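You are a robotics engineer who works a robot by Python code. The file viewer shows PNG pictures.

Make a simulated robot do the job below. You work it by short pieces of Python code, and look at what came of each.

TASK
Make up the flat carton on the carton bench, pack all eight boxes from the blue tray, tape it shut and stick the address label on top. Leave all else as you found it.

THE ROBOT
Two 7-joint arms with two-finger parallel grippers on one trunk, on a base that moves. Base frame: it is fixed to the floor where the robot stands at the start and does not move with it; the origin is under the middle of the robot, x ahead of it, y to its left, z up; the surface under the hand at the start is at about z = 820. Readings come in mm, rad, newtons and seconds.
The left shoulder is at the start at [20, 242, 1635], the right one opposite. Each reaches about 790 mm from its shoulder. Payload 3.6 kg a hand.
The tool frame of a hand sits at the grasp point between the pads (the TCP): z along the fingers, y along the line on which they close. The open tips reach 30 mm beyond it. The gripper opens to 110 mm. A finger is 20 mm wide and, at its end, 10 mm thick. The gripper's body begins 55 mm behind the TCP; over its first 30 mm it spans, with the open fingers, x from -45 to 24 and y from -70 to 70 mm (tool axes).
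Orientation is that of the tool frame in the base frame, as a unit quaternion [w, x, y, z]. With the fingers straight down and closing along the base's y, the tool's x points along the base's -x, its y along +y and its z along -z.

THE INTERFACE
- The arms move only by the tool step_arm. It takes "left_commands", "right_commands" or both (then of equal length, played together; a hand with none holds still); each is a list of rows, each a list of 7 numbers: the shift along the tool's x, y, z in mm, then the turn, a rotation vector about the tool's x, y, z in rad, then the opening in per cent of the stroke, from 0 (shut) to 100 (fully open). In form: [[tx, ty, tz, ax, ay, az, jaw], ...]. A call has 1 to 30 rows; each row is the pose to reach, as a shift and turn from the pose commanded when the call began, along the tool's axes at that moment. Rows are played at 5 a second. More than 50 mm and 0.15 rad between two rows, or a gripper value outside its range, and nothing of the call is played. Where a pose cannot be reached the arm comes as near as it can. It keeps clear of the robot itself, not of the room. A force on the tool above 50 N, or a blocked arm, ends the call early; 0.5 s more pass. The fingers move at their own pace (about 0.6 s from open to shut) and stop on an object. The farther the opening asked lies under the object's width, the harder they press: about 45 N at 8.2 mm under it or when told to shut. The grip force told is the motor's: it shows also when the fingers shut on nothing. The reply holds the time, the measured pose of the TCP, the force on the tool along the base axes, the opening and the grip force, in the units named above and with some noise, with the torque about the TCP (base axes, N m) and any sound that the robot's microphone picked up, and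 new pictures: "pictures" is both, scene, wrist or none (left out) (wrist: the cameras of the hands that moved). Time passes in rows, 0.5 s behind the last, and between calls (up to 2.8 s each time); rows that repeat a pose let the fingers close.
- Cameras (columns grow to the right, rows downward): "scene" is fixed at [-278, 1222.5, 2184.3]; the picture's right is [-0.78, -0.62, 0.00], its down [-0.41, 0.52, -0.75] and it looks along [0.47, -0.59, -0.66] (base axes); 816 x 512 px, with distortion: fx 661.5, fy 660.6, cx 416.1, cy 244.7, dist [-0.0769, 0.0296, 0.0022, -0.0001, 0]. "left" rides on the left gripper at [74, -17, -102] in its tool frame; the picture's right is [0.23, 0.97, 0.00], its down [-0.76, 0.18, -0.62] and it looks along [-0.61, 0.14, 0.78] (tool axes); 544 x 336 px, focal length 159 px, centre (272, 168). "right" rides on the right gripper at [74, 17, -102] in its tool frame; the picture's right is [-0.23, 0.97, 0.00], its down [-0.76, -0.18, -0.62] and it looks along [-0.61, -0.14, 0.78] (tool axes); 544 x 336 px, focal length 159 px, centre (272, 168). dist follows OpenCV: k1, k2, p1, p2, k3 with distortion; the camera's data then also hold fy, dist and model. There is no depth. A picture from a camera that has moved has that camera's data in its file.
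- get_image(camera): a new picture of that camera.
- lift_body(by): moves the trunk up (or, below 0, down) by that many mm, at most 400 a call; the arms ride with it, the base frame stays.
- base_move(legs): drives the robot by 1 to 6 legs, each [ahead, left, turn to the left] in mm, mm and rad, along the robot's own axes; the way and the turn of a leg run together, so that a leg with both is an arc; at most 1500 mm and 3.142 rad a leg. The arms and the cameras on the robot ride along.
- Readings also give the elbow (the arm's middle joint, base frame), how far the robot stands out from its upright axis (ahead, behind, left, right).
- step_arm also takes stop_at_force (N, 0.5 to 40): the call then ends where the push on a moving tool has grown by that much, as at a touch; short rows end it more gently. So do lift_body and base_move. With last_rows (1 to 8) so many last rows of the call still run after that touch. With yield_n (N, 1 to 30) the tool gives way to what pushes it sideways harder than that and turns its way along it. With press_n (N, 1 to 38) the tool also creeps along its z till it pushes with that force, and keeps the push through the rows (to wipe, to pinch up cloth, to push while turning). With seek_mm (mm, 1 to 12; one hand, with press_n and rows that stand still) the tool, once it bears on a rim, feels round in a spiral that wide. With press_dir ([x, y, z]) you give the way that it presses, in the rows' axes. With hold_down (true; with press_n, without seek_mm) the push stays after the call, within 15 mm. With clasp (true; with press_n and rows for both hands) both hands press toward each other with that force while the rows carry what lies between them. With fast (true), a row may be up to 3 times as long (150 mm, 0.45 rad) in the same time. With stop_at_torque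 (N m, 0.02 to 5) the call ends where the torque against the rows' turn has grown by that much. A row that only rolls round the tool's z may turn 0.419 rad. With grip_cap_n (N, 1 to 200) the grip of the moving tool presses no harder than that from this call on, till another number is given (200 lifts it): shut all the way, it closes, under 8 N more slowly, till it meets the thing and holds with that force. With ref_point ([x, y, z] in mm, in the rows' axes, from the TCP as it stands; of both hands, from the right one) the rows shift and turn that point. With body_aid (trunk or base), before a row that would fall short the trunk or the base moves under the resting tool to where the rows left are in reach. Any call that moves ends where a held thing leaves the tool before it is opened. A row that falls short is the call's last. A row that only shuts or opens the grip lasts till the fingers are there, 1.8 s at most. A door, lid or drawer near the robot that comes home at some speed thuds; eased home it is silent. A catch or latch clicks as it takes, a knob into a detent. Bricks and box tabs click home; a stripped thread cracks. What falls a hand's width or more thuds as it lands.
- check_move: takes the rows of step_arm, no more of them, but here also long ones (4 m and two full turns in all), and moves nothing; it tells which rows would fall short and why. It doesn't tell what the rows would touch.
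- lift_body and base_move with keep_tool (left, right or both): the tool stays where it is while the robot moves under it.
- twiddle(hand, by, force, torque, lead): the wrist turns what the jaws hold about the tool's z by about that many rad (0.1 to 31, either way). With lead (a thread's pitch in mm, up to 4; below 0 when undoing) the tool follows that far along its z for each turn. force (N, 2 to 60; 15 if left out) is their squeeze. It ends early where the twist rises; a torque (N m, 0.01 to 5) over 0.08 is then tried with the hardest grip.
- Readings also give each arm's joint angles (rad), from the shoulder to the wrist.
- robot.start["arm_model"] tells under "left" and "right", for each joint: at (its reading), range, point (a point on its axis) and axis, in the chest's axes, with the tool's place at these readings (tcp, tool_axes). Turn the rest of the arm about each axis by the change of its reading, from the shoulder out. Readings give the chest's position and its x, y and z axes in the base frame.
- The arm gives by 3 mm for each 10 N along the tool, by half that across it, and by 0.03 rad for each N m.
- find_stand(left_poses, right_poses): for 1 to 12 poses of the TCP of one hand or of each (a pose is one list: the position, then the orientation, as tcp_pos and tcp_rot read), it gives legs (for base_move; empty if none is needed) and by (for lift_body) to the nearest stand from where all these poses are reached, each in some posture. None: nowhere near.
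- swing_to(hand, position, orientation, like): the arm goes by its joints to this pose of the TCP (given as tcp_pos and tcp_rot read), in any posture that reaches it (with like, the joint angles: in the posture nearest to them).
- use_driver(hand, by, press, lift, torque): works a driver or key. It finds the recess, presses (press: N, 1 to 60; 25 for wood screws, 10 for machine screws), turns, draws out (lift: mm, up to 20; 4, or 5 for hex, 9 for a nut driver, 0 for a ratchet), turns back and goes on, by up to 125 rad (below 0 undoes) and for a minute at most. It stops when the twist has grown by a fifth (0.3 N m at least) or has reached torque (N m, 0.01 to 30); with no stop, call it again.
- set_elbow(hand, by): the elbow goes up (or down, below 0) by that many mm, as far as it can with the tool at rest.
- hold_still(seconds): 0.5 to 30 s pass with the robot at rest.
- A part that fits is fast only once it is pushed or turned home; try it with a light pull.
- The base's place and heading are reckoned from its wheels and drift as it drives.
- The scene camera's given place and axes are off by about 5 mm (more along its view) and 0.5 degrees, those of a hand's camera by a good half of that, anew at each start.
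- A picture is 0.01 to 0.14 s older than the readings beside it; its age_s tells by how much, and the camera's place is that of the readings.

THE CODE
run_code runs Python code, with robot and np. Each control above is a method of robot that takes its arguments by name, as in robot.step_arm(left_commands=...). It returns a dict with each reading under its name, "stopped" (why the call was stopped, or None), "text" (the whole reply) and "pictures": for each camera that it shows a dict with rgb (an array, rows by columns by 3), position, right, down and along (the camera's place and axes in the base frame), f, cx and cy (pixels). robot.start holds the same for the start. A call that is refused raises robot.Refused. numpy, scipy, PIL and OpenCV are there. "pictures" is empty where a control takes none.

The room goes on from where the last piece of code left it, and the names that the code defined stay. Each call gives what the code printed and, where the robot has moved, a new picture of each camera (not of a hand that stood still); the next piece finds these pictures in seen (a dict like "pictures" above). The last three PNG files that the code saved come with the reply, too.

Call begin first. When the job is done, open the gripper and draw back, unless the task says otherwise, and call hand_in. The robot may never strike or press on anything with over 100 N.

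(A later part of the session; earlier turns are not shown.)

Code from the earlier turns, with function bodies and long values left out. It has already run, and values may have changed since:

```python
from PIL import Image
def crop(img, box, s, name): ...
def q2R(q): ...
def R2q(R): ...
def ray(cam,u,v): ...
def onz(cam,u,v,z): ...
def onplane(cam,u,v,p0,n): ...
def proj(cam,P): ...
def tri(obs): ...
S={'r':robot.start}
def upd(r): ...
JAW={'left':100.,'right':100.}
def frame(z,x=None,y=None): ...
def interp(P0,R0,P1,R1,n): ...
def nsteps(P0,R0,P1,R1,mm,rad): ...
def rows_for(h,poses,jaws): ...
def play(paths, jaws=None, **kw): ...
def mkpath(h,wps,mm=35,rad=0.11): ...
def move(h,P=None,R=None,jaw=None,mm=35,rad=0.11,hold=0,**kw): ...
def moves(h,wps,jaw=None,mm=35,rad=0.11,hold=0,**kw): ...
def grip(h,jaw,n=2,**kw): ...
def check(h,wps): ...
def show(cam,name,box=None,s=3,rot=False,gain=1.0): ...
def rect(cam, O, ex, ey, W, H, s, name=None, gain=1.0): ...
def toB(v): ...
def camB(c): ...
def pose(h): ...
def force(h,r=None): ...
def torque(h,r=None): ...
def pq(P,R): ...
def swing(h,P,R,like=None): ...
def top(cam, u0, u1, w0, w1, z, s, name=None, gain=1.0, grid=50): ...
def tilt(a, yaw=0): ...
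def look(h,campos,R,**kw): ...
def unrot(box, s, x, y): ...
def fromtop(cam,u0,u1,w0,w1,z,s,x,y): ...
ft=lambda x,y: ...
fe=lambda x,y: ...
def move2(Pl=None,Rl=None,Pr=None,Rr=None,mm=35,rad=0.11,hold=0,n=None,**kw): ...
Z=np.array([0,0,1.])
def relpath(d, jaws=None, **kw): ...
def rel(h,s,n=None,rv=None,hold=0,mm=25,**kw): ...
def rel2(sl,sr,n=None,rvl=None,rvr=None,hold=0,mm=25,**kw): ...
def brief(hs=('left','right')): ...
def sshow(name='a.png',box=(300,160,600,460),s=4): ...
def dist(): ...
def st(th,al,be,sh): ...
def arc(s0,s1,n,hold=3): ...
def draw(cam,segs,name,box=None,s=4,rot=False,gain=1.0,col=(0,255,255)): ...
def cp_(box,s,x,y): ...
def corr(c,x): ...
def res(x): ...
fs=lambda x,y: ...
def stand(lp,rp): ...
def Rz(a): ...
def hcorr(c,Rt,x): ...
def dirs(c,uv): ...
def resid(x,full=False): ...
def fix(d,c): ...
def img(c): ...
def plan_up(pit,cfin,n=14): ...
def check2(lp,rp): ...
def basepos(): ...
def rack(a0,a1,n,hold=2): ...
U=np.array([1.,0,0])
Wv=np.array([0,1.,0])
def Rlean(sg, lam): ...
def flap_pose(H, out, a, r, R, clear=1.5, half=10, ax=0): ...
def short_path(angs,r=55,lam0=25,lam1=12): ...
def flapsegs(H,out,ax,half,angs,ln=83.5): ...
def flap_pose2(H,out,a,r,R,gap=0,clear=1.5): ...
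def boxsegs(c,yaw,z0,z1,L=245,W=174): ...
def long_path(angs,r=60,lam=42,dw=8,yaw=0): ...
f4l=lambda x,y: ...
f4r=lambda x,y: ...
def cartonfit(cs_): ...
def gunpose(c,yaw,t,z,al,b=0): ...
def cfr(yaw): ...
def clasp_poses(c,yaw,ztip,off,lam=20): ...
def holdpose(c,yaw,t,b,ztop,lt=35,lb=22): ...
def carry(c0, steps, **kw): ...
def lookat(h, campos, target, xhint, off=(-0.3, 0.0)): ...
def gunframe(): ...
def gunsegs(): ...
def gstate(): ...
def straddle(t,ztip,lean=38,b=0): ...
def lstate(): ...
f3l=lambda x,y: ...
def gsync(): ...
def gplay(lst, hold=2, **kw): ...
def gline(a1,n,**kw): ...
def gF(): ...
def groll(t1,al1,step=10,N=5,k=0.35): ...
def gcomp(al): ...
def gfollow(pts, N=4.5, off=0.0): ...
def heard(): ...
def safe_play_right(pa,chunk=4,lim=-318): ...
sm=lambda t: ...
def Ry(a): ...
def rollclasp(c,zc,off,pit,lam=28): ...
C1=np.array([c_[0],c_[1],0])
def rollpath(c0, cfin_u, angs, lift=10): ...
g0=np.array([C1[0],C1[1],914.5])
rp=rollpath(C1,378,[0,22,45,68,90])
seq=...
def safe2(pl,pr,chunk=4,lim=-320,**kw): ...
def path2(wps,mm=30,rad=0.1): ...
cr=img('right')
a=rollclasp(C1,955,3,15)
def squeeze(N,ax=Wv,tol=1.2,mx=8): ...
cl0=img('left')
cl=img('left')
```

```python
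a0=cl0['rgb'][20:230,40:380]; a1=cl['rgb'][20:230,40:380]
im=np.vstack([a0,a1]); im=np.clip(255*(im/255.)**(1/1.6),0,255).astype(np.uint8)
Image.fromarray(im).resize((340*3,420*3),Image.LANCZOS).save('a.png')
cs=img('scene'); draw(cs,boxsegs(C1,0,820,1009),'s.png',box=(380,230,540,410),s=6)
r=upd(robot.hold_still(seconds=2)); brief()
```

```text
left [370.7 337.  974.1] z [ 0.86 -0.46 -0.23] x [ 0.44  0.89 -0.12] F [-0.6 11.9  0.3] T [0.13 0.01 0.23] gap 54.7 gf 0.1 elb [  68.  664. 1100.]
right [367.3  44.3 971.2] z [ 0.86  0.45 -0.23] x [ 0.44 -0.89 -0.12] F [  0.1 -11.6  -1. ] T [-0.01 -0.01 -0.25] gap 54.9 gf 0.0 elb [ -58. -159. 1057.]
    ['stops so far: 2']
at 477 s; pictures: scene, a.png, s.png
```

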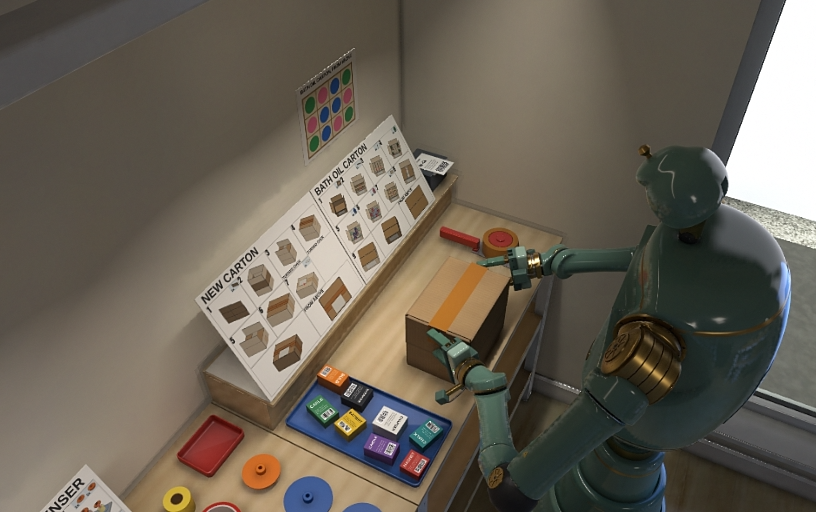

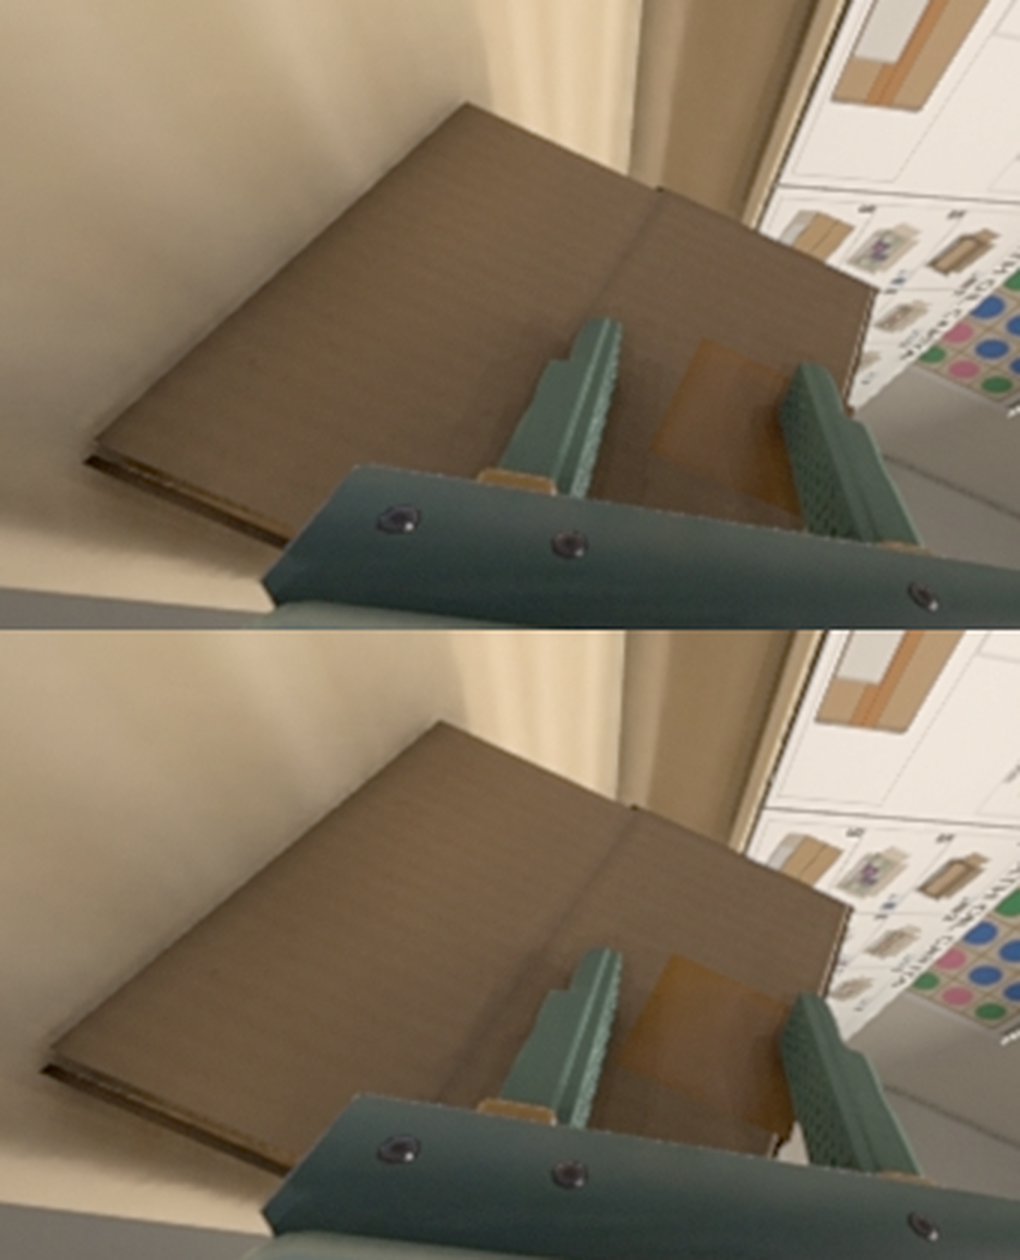

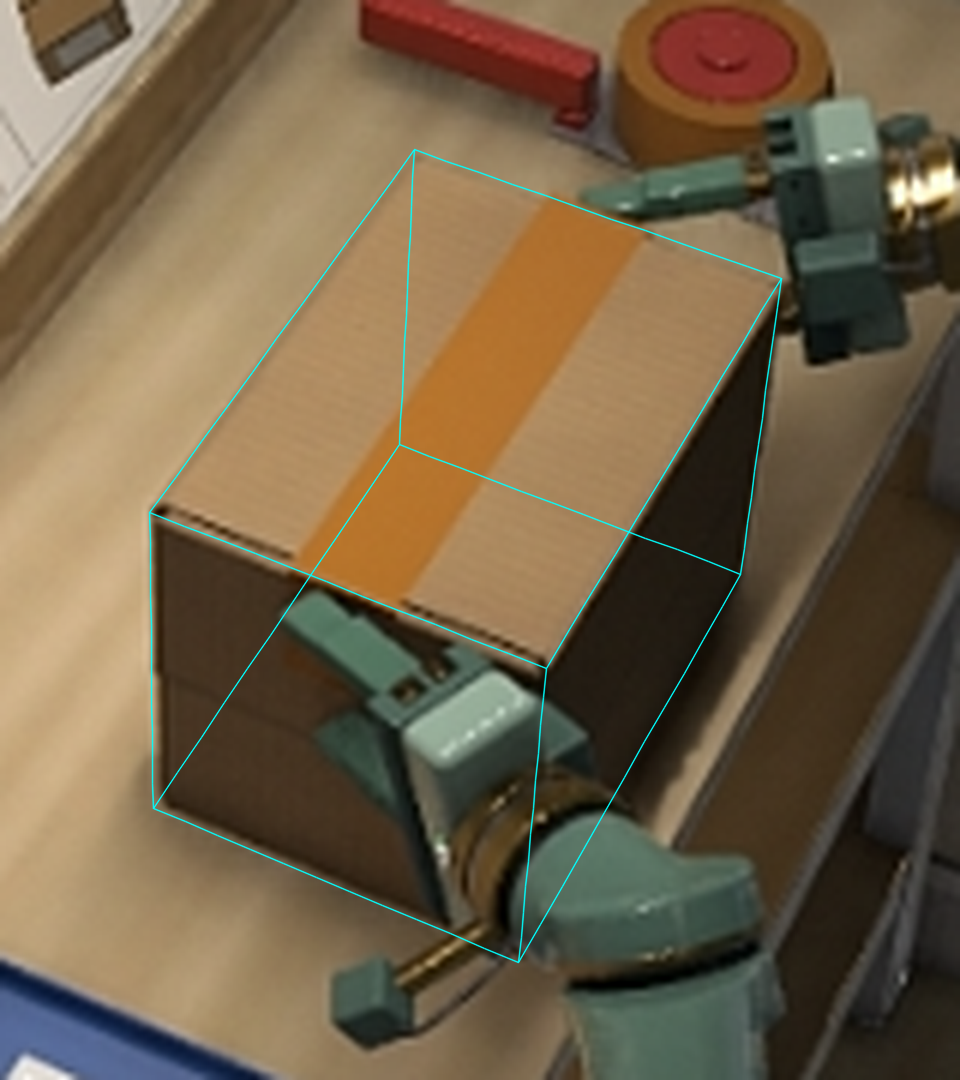

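```python
for k in range(4):
    r=rel2(-Z*3,-Z*3,n=1,hold=0); print(force('left').round(1),force('right').round(1),pose('left')[0].round(1),pose('right')[0].round(1))
r=upd(robot.hold_still(seconds=2)); brief()
```

```text
[ 0.3 10.7  0.2] [  0.  -11.7   0. ] [370.  335.6 970.3] [368.5  45.  968.8]
[-0.1 12.6  0.7] [ -0.6 -12.9   0.3] [372.1 336.6 968.4] [369.1  44.1 966.3]
[-0.  12.1 -0.2] [  0.6 -12.2   0.7] [370.  337.4 965.4] [368.7  44.  963.6]
[-0.4 11.6  0.3] [ -0.1 -12.2  -0.5] [372.1 336.2 962.9] [368.9  45.6 961. ]
left [372.1 336.2 962.8] z [ 0.86 -0.46 -0.23] x [ 0.44  0.89 -0.12] F [-0.2 11.2 -0.1] T [ 0.12 -0.    0.22] gap 54.7 gf 0.1 elb [  64.  659. 1100.]
right [368.8  45.6 961. ] z [ 0.86  0.45 -0.23] x [ 0.44 -0.89 -0.12] F [  0.7 -11.4   0.2] T [ 0.01 -0.01 -0.27] gap 54.9 gf 0.0 elb [ -52. -159. 1060.]
    ['stops so far: 2']
at 481 s; pictures: scene, right, left
```

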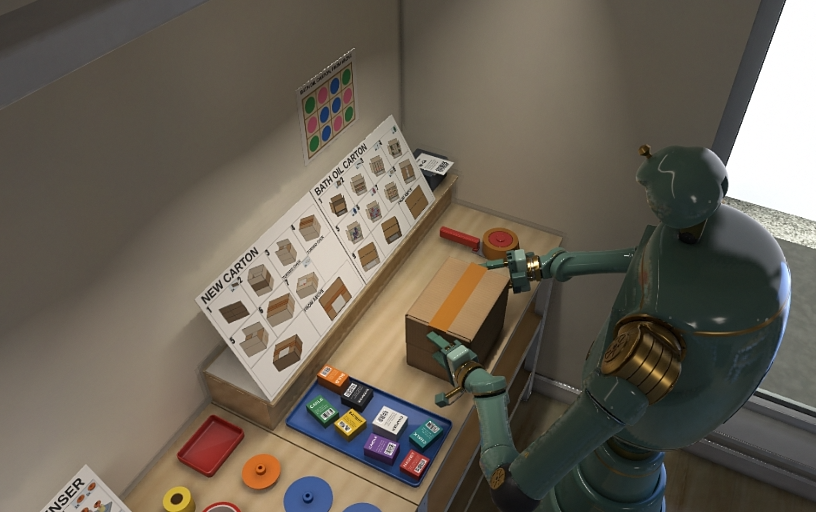

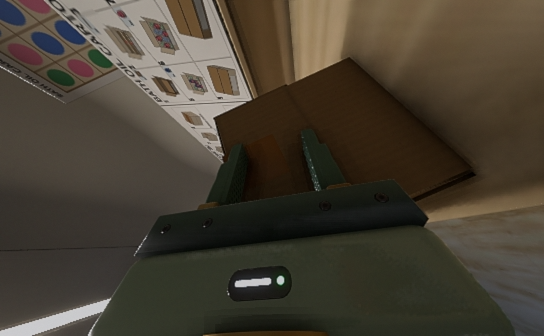

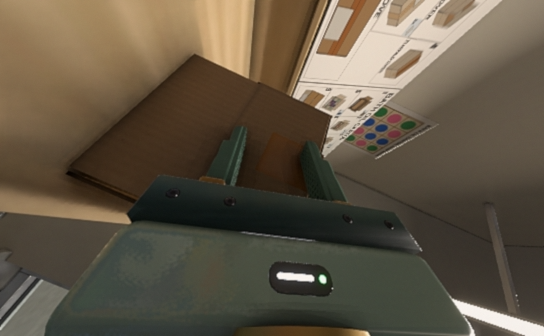

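```python
r=rel2(Z*12,Z*12,n=2,hold=2)
r=rel2(-Z*18,-Z*18,n=3,stop_at_force=1.5); brief(); print(r['stopped'])
r=rel2(Z*6,Z*6,n=1,hold=1); brief()
```

```text
STOPPED: stopped in row 2 (left hand): the force on the tool changed by as much as was asked; the c
left [373.  337.7 968.5] z [ 0.86 -0.45 -0.23] x [ 0.44  0.89 -0.12] F [-0.5  1.5  0.4] T [0.02 0.04 0.01] gap 54.7 gf 0.1 elb [  64.  660. 1098.]
right [369.3  45.4 969.7] z [ 0.86  0.45 -0.23] x [ 0.44 -0.89 -0.12] F [ 0.8 -0.9 -0.5] T [ 0.03  0.01 -0.03] gap 54.9 gf 0.0 elb [ -55. -155. 1062.]
    ['stops so far: 2']
stopped in row 2 (left hand): the force on the tool changed by as much as was asked; the commanded pose now lies on the row's line, as far along as the tool got
left [372.1 337.2 973.6] z [ 0.86 -0.45 -0.23] x [ 0.44  0.89 -0.12] F [0.5 1.3 0.6] T [ 0.03 -0.02  0.05] gap 54.7 gf 0.1 elb [  64.  664. 1100.]
right [369.5  46.3 974.7] z [ 0.86  0.45 -0.23] x [ 0.44 -0.89 -0.11] F [-0.6 -1.9  0.6] T [-0.04 -0.02 -0.06] gap 54.9 gf 0.1 elb [ -56. -156. 1058.]
    ['stops so far: 2']
at 483 s; pictures: scene, right, left
```

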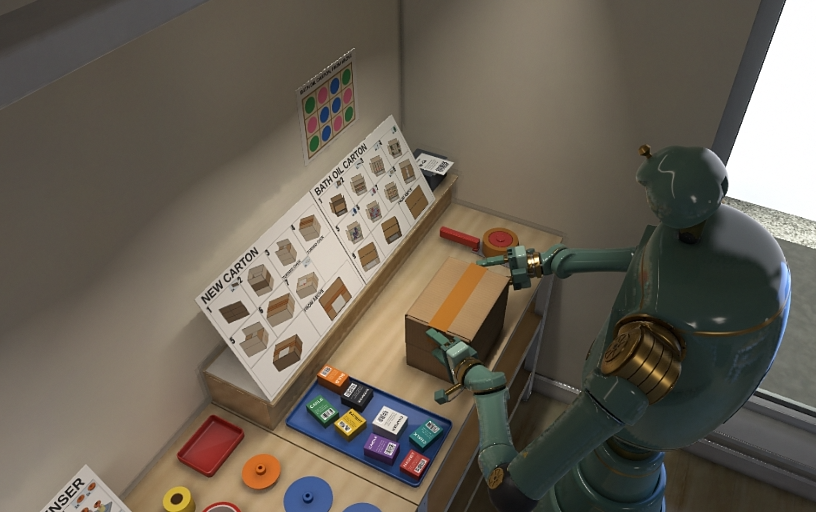

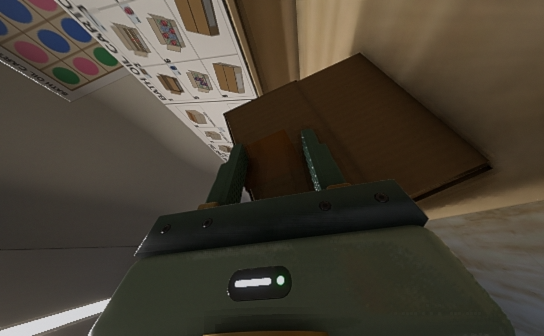

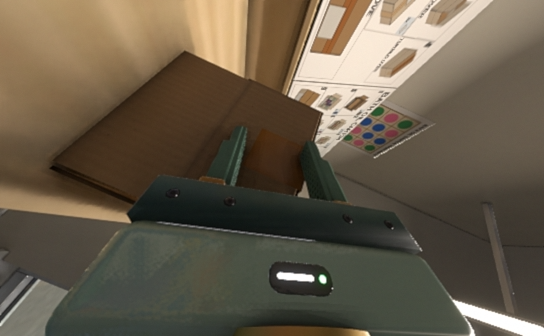

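```python
a=rollclasp(C1,950,6,15); JAW['left']=JAW['right']=45
r=move2(*a['left'],*a['right'],n=4,hold=2)
rel2(-Wv*4,Wv*4,n=2,hold=1)
squeeze(14); brief()
c0_=img('left')
r=rel2(Z*20,Z*20,n=1,pictures='wrist'); brief()
c1_=r['pictures']['left']
r=upd(robot.hold_still(seconds=1.0)); c2_=img('left'); brief()
im=np.vstack([c['rgb'][30:200,40:380] for c in (c0_,c1_,c2_)]); im=np.clip(255*(im/255.)**(1/1.6),0,255).astype(np.uint8)
Image.fromarray(im).resize((int(340*2.5),int(510*2.5)),Image.LANCZOS).save('a.png')
```

```text
clasp 14.3 13.5
left [371.1 335.4 957.3] z [ 0.86 -0.46 -0.23] x [ 0.45  0.89 -0.11] F [ 0.6 14.3  0.2] T [ 0.01 -0.01  0.27] gap 49.0 gf 0.0 elb [  59.  655. 1092.]
right [368.9  43.8 955. ] z [ 0.86  0.46 -0.23] x [ 0.45 -0.89 -0.12] F [ -0.4 -13.5   0.1] T [-0.03  0.05 -0.33] gap 50.0 gf 0.0 elb [ -49. -160. 1061.]
    ['stops so far: 2']
left [369.1 336.7 975.6] z [ 0.86 -0.46 -0.23] x [ 0.44  0.89 -0.12] F [ 0.4 11.5 -1. ] T [ 0.01 -0.    0.29] gap 49.0 gf 0.1 elb [  60.  663. 1099.]
right [368.1  44.9 972.3] z [ 0.86  0.46 -0.23] x [ 0.45 -0.89 -0.12] F [ -0.6 -11.8  -0.1] T [-0.07 -0.01 -0.23] gap 50.0 gf 0.1 elb [ -54. -164. 1061.]
    ['stops so far: 2']
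left [370.4 336.6 975.3] z [ 0.86 -0.46 -0.23] x [ 0.45  0.89 -0.12] F [-0.2 12.6 -0.8] T [0.04 0.   0.27] gap 49.0 gf 0.1 elb [  60.  663. 1099.]
right [368.1  44.7 972.4] z [ 0.86  0.46 -0.23] x [ 0.45 -0.89 -0.12] F [ -0.4 -11.    0.2] T [-0.04  0.01 -0.25] gap 50.0 gf 0.1 elb [ -54. -164. 1061.]
    ['stops so far: 2']
at 491 s; pictures: scene, right, left, a.png
```

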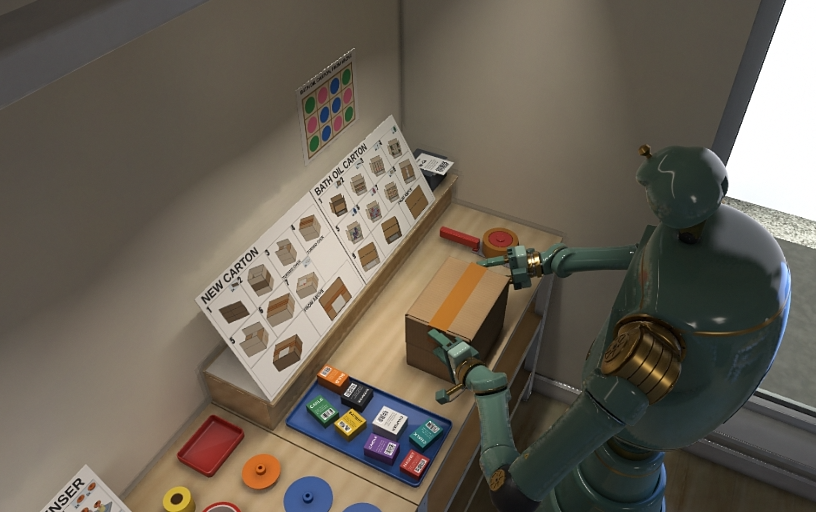

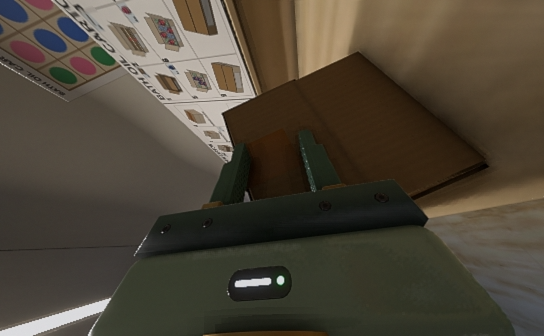

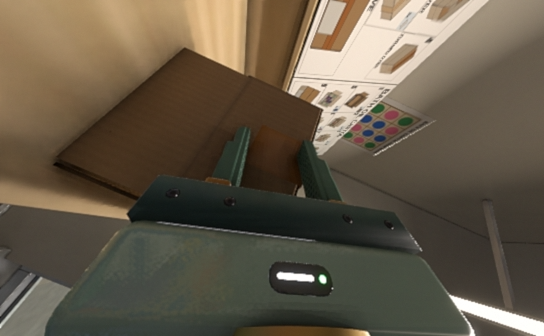

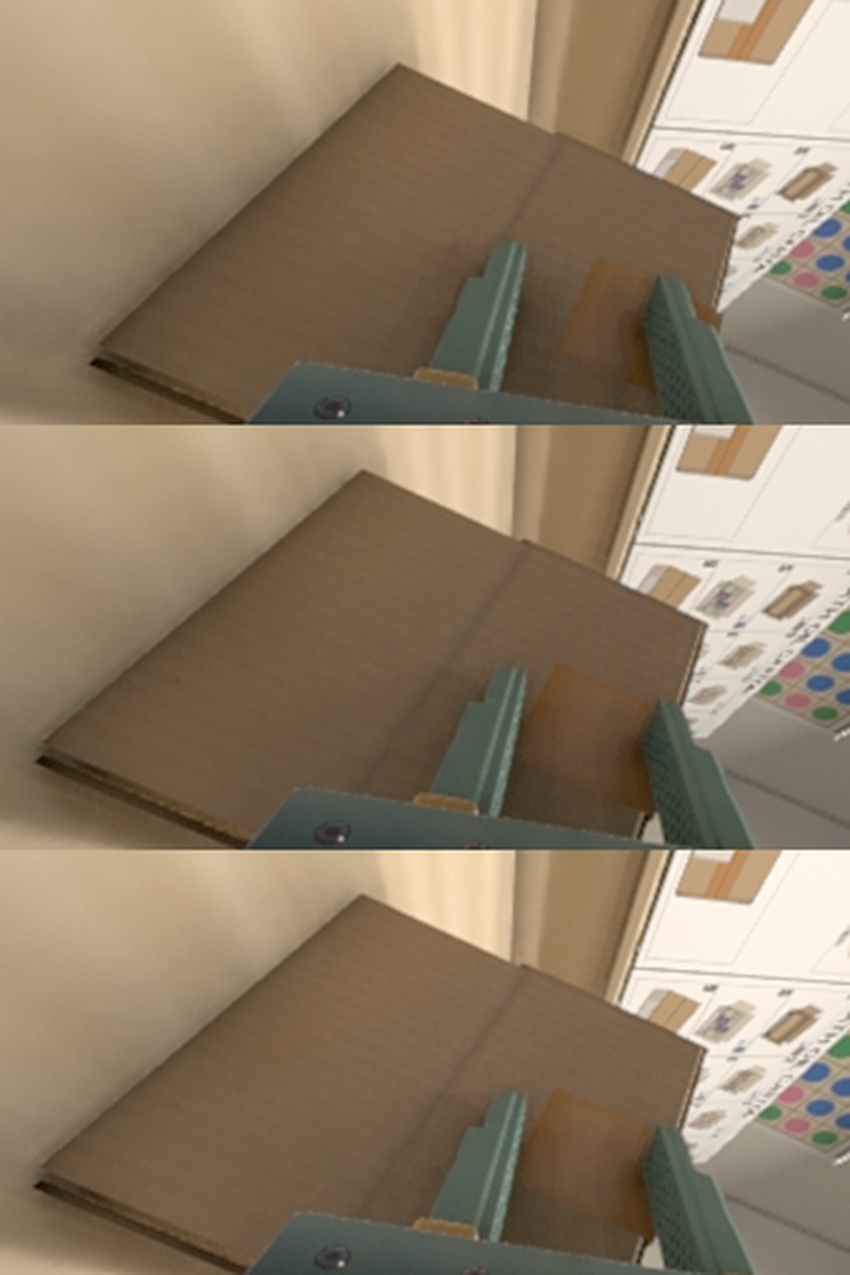

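```python
rel2(Wv*30,-Wv*30,n=4,hold=1); brief()
print(S['r']['left_joint angles'],S['r']['right_joint angles'])
def fwd(pit,camup=False):
    p=np.radians(pit); return frame(U*np.cos(p)-Z*np.sin(p),y=(-Wv if camup else Wv))
Pl,Rl=pose('left'); Pr,Rr=pose('right')
for camup in (True,False):
    print('camup',camup)
    print(' L',check('left',[(Pl+[-110,0,0],Rl),((250,320,950),fwd(10,camup)),((260,311,875),fwd(0,camup)),((375,311,875),fwd(0,camup)),((380,311,920),fwd(30,camup)),((380,311,945),fwd(60,camup))]))
    print(' R',check('right',[(Pr+[-110,0,0],Rr),((250,60,950),fwd(10,camup)),((260,69,875),fwd(0,camup)),((375,69,875),fwd(0,camup)),((380,69,920),fwd(30,camup)),((380,69,945),fwd(60,camup))]))
print(check('right',[(Pr+[-110,0,30],Rr),((260,190,1010),fwd(30)),((390,190,1070),fwd(30))]))
print(check('left',[(Pl+[-110,0,30],Rl),((260,190,1010),fwd(30)),((390,190,1070),fwd(30))]))
```

```text
left [371.3 361.8 975.6] z [ 0.85 -0.47 -0.23] x [ 0.46  0.88 -0.12] F [ 0.1  0.8 -0.3] T [0.01 0.02 0.02] gap 49.0 gf 0.0 elb [  54.  678. 1111.]
right [370.3  18.8 976.7] z [ 0.85  0.47 -0.23] x [ 0.45 -0.88 -0.13] F [0.  0.2 0.6] T [ 0.   -0.03  0.  ] gap 50.0 gf 0.0 elb [ -46. -195. 1084.]
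    ['stops so far: 2']
[0.494, 0.75, -1.21, 1.833, -0.689, -0.604, 0.372] [0.017, 0.714, -0.463, 1.805, 0.679, -0.11, -1.45]
camup True
 L every row is in reach
 R every row is in reach
camup False
 L every row is in reach
 R every row is in reach
right hand would fall short: row 2, 3 (row 2: the arm would meet the robot's body; short by 24.0 mm and 0.227 rad; another posture of the arm reaches the last pose; with body_aid the robot looks for a place from which the rows are in reach)
left hand would fall short: row 2, 3 (row 2: the arm would meet the robot's body; short by 77.0 mm and 0.768 rad; another posture of the arm reaches the last pose; with body_aid the robot looks for a place from which the rows are in reach)
at 492 s; pictures: scene, right, left
```

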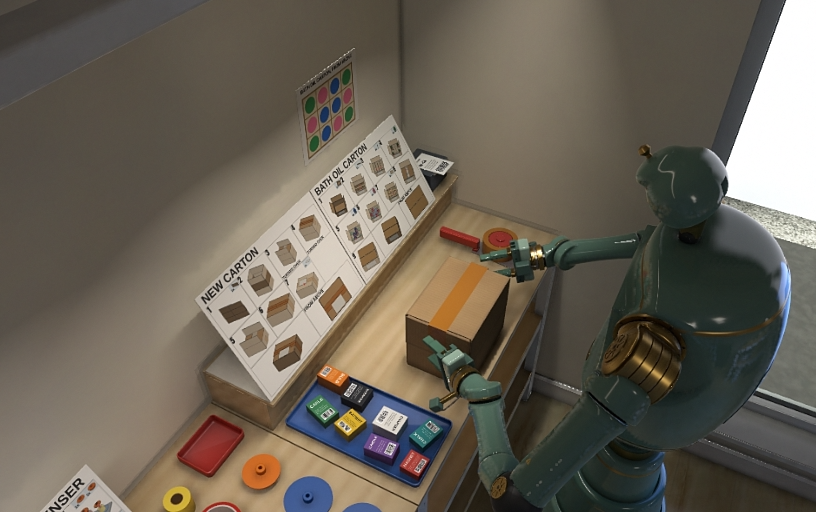

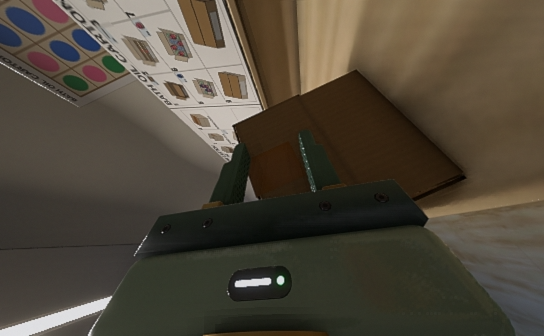

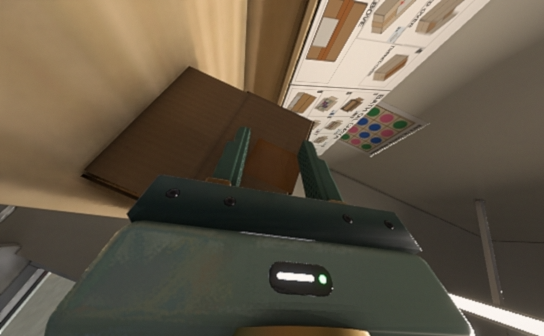

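```python
rel2(Wv*15,-Wv*15,n=1)
r=upd(robot.base_move(legs=[[-70,0,0]])); print(basepos()); brief()
def pushR(tip,pit=20,lam=35):
    R=Ry(np.radians(pit-90))@Rlean(-1,np.radians(lam)); return np.array(tip,float)-30*R[:,2],R
wps=[pushR((275,10,995)),pushR((280,190,995)),pushR((330,190,1020)),pushR((410,190,1060))]
print(check('right',wps))
Pl,Rl=pose('left')
print(check('left',[((230,370,960),Rl),((230,340,950),fwd(10,True)),((240,311,878),fwd(0,True)),((375,311,878),fwd(0,True)),((380,311,920),fwd(30,True)),((380,311,945),fwd(60,True))]))
```

```text
(array([-169.3,  243.9]), -0.003, array([-151.,  245., 1329.]))
left [301.5 376.  977.8] z [ 0.85 -0.47 -0.22] x [ 0.46  0.88 -0.12] F [ 0.5 -0.3  0.7] T [ 0.01 -0.02  0.04] gap 49.0 gf 0.1 elb [ -16.  689. 1120.]
right [301.7   6.  976.8] z [ 0.85  0.47 -0.23] x [ 0.46 -0.88 -0.12] F [-0.5 -0.  -1.3] T [-0.01  0.02 -0.01] gap 50.0 gf 0.1 elb [-110. -203. 1094.]
    ['stops so far: 2']
every row is in reach
every row is in reach
at 494 s; pictures: scene, right, left
```

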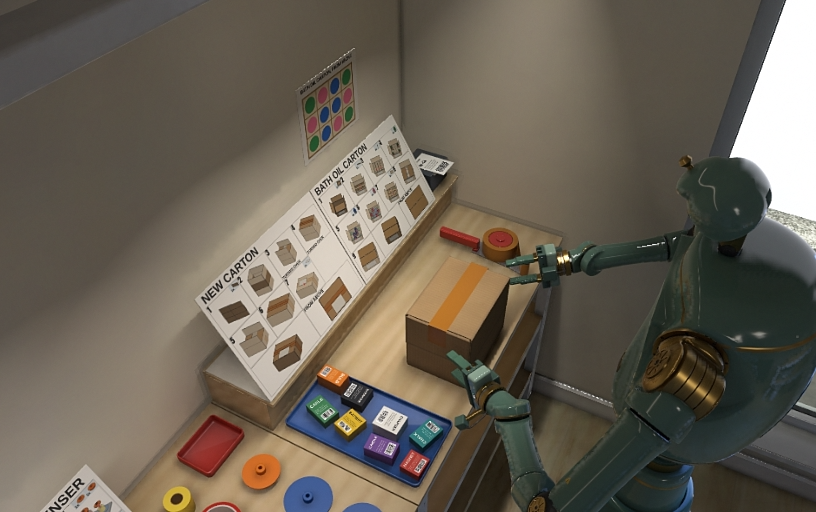

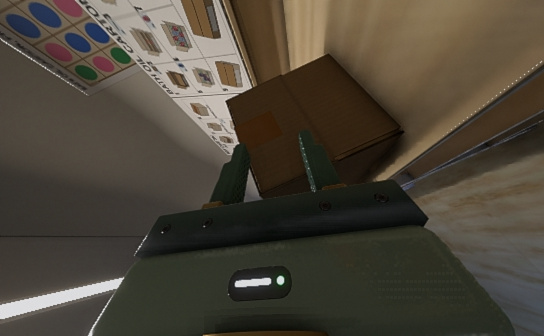

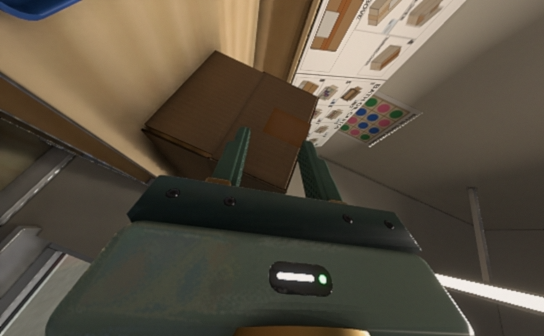

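```python
JAW['right']=2
moves('right',[pushR((270,10,995)),pushR((275,198,993))],mm=30)
c0_=img('left')
moves('right',[pushR((293,198,993))],mm=8)
moves('right',[pushR((306,198,994))],mm=3,hold=2); brief()
cl=img('left'); draw(cl,boxsegs(C1,0,820,1009,L=244,W=172),'l.png',box=(100,20,400,240),s=4,gain=1.5)
cs=img('scene'); draw(cs,boxsegs(C1,0,820,1009,L=244,W=172),'s.png',box=(380,230,540,410),s=6)
```

```text
left [302.9 376.6 977.1] z [ 0.85 -0.47 -0.23] x [ 0.46  0.88 -0.12] F [ 0.6  0.8 -0.5] T [0.04 0.   0.03] gap 49.0 gf 0.1 elb [ -16.  689. 1120.]
right [ 280.   182.  1005.1] z [ 0.77  0.57 -0.28] x [ 0.54 -0.82 -0.2 ] F [-0.4 -0.4  0.5] T [-0.02  0.01 -0.01] gap 2.8 gf 0.2 elb [-107.  -85. 1027.]
    ['stops so far: 2']
at 500 s; pictures: scene, right, l.png, s.png
```

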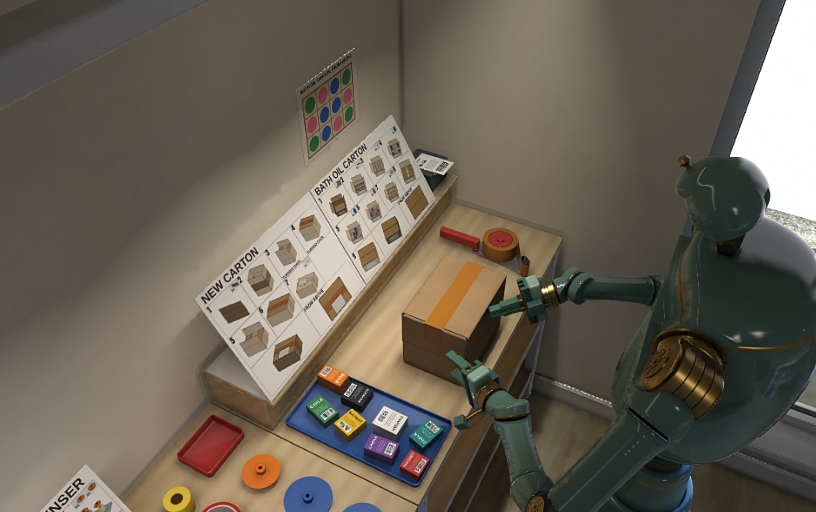

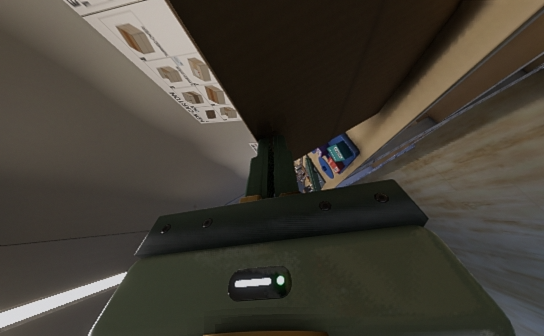

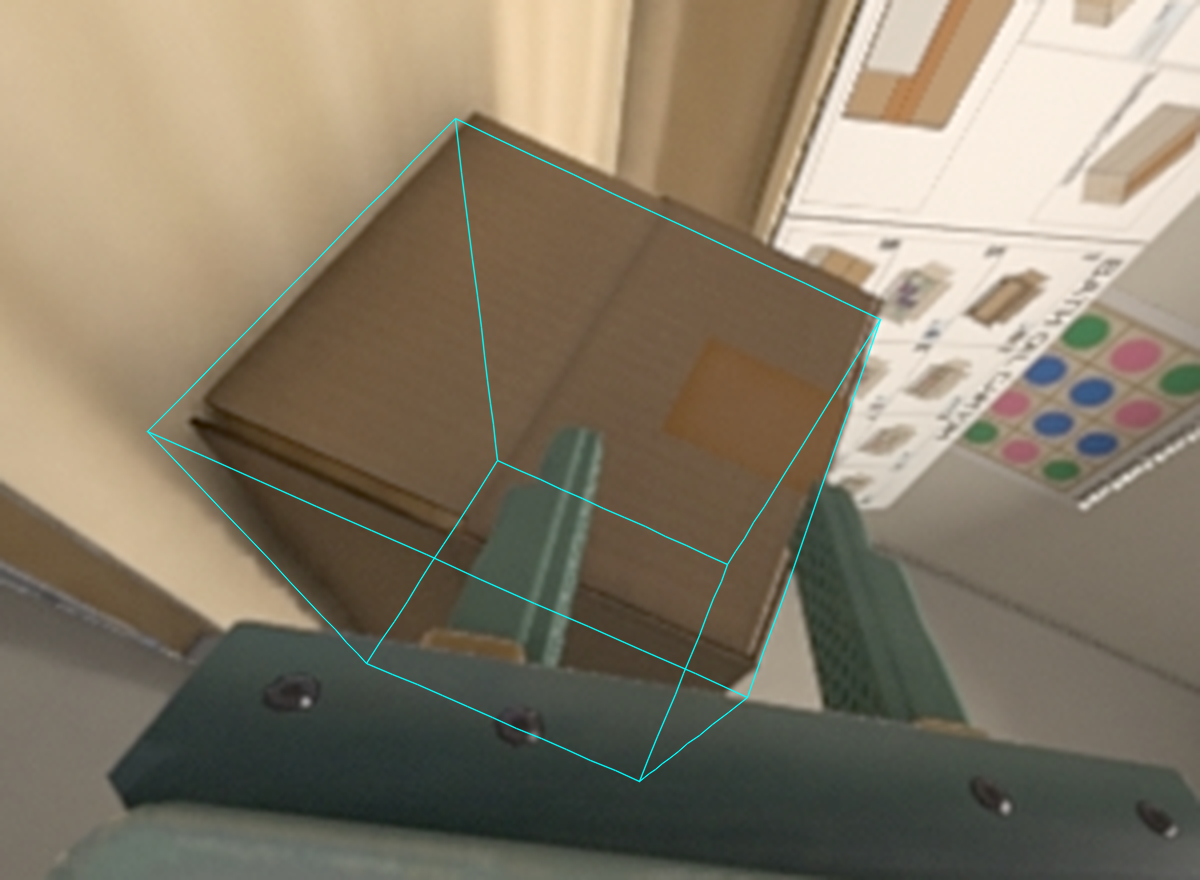

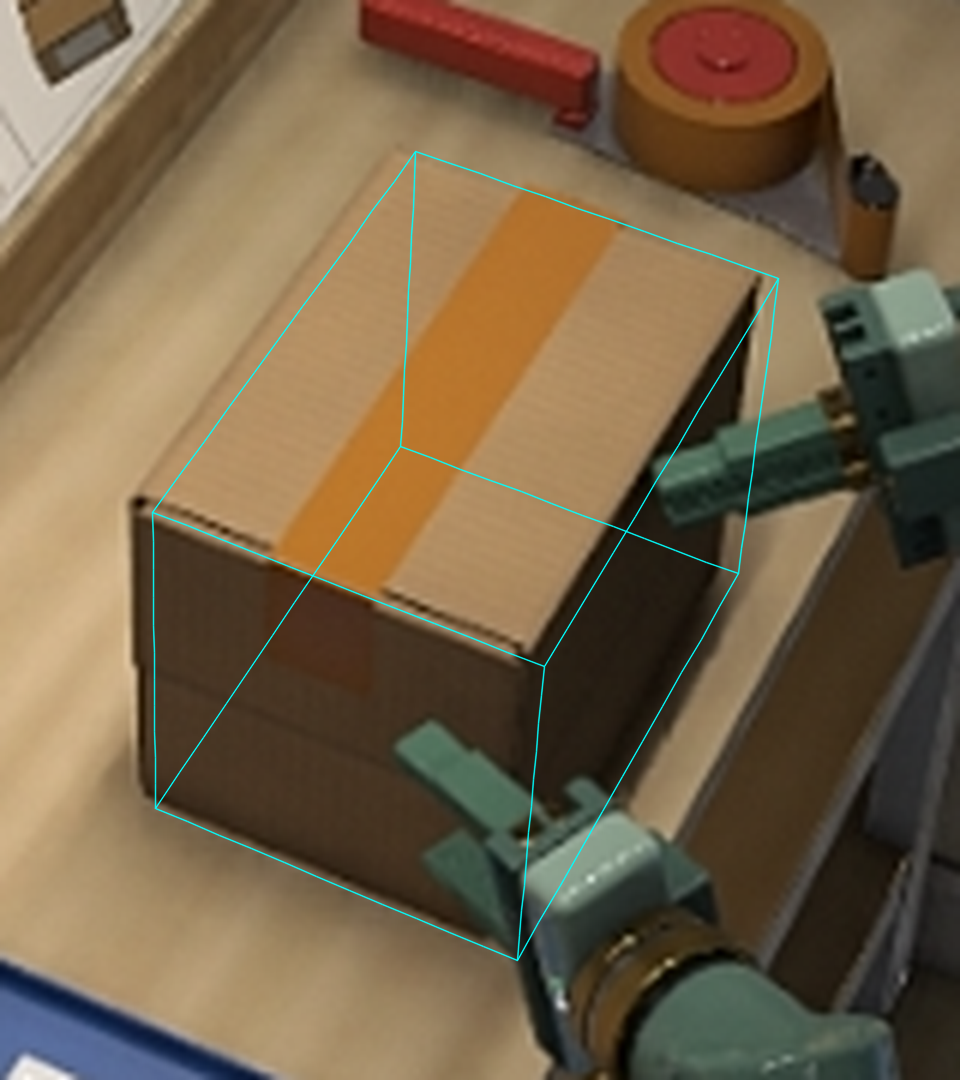

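```python
rel('right',[-25,0,0])
JAW['right']=100
Pl,Rl=pose('left'); Pr,Rr=pose('right')
move2(Pl+Z*70,Rl,(255,150,1110),Rr)
move('right',(330,170,1110),tilt(0.2)); brief()
r=upd(robot.base_move(legs=[[115,0,0]])); print(basepos()); brief()
print(check('right',[((512,190,1100),tilt(0.1)),((512,190,1000),tilt(0.1)),((440,190,1000),tilt(0.1))]))
cr=img('right'); draw(cr,boxsegs((400.5,190),0,820,1009,L=244,W=172)+[((277,-100,820),(277,450,820))],'r.png',s=2.5)
```

```text
left [ 302.8  376.8 1046.9] z [ 0.85 -0.47 -0.23] x [ 0.46  0.88 -0.12] F [-0.8  0.6  0.4] T [ 0.02 -0.01 -0.03] gap 49.0 gf 0.2 elb [  -1.  714. 1154.]
right [ 332.5  173.  1111. ] z [ 0.19 -0.   -0.98] x [-0.98 -0.01 -0.19] F [0.1 0.1 0.1] T [-0.01 -0.01  0.04] gap 109.4 gf 0.2 elb [ 157.  -68. 1220.]
    ['stops so far: 2']
(array([-55.4, 244.4]), -0.001, array([ -39.,  244., 1331.]))
left [ 414.5  376.9 1047.2] z [ 0.85 -0.47 -0.23] x [ 0.45  0.88 -0.12] F [ 0.7  1.4 -0.2] T [-0.01 -0.01 -0.02] gap 49.0 gf 0.1 elb [ 112.  711. 1154.]
right [ 442.6  174.7 1111.4] z [ 0.2   0.   -0.98] x [-0.98 -0.01 -0.2 ] F [-0.2  0.6  0.1] T [-0.01 -0.05  0.01] gap 109.4 gf 0.1 elb [ 266.  -68. 1223.]
    ['stops so far: 2']
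every row is in reach
at 510 s; pictures: scene, right, left, r.png
```

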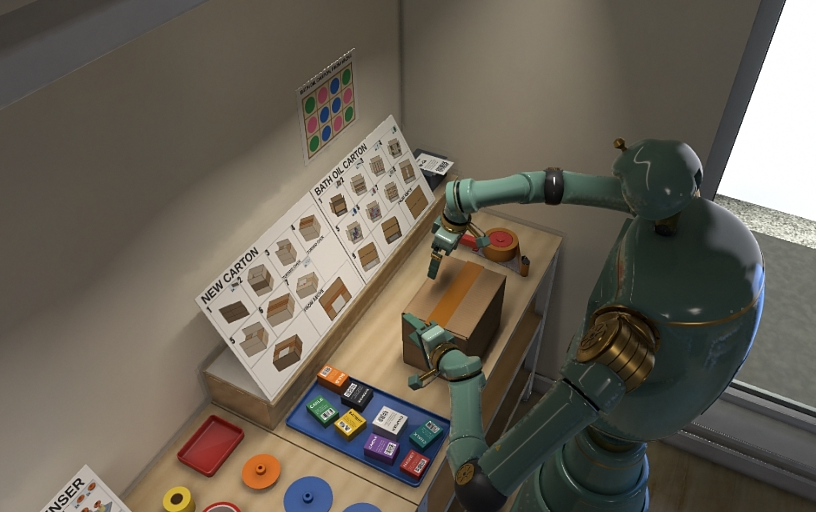

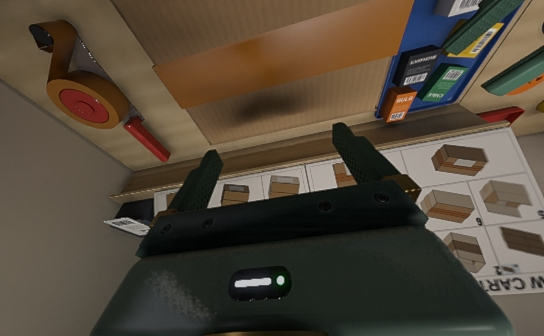

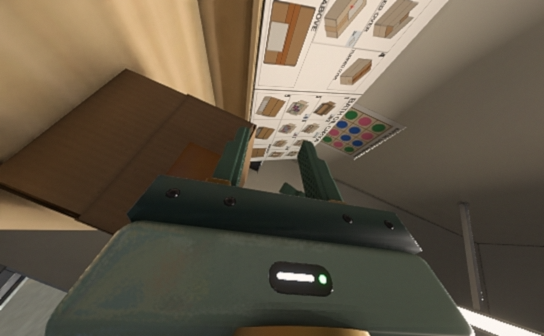

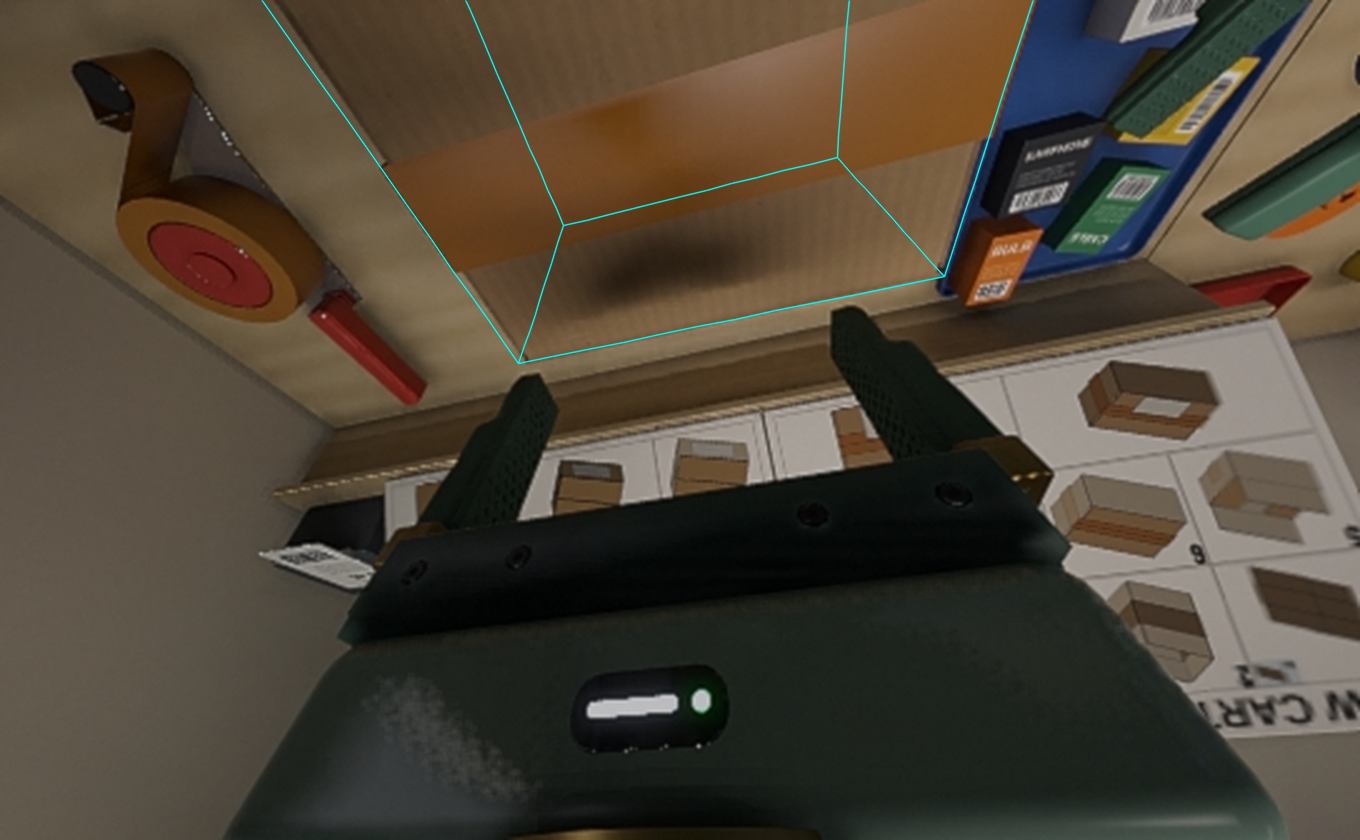

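```python
Rp=tilt(-0.04)
print(check('right',[((510,190,1080),tilt(0.1)),((510,190,995),tilt(0.05)),((490,190,995),Rp),((441,190,995),Rp)]))
moves('right',[((510,190,1090),tilt(0.1)),((510,190,995),tilt(0.05))],mm=25)
moves('right',[((500,190,995),Rp),((468,190,995),Rp)],mm=4,hold=1); brief('right')
moves('right',[((442,190,995),Rp)],mm=3,hold=2); brief('right')
cs=img('scene'); draw(cs,boxsegs((344,190),0,820,1009,L=244,W=172)+[((277,-100,820),(277,450,820))],'s.png',box=(390,230,570,430),s=6)
cl=img('left'); draw(cl,boxsegs((344,190),0,820,1009,L=244,W=172)+[((277,-100,820),(277,450,820))],'l.png',s=2.5,gain=1.4)
```

```text
every row is in reach
right [472.7 188.6 995.4] z [-0.04  0.   -1.  ] x [-1.   -0.    0.04] F [0.5 0.4 0.4] T [-0.02  0.01  0.02] gap 109.4 gf 0.1 elb [ 258.   -1. 1184.]
    ['stops so far: 2']
right [440.6 190.7 995.9] z [-0.04  0.   -1.  ] x [-1.   -0.    0.04] F [0.6 0.6 0. ] T [ 0.03 -0.01  0.  ] gap 109.4 gf 0.0 elb [ 251.  -20. 1170.]
    ['stops so far: 2']
at 518 s; pictures: scene, right, s.png, l.png
```

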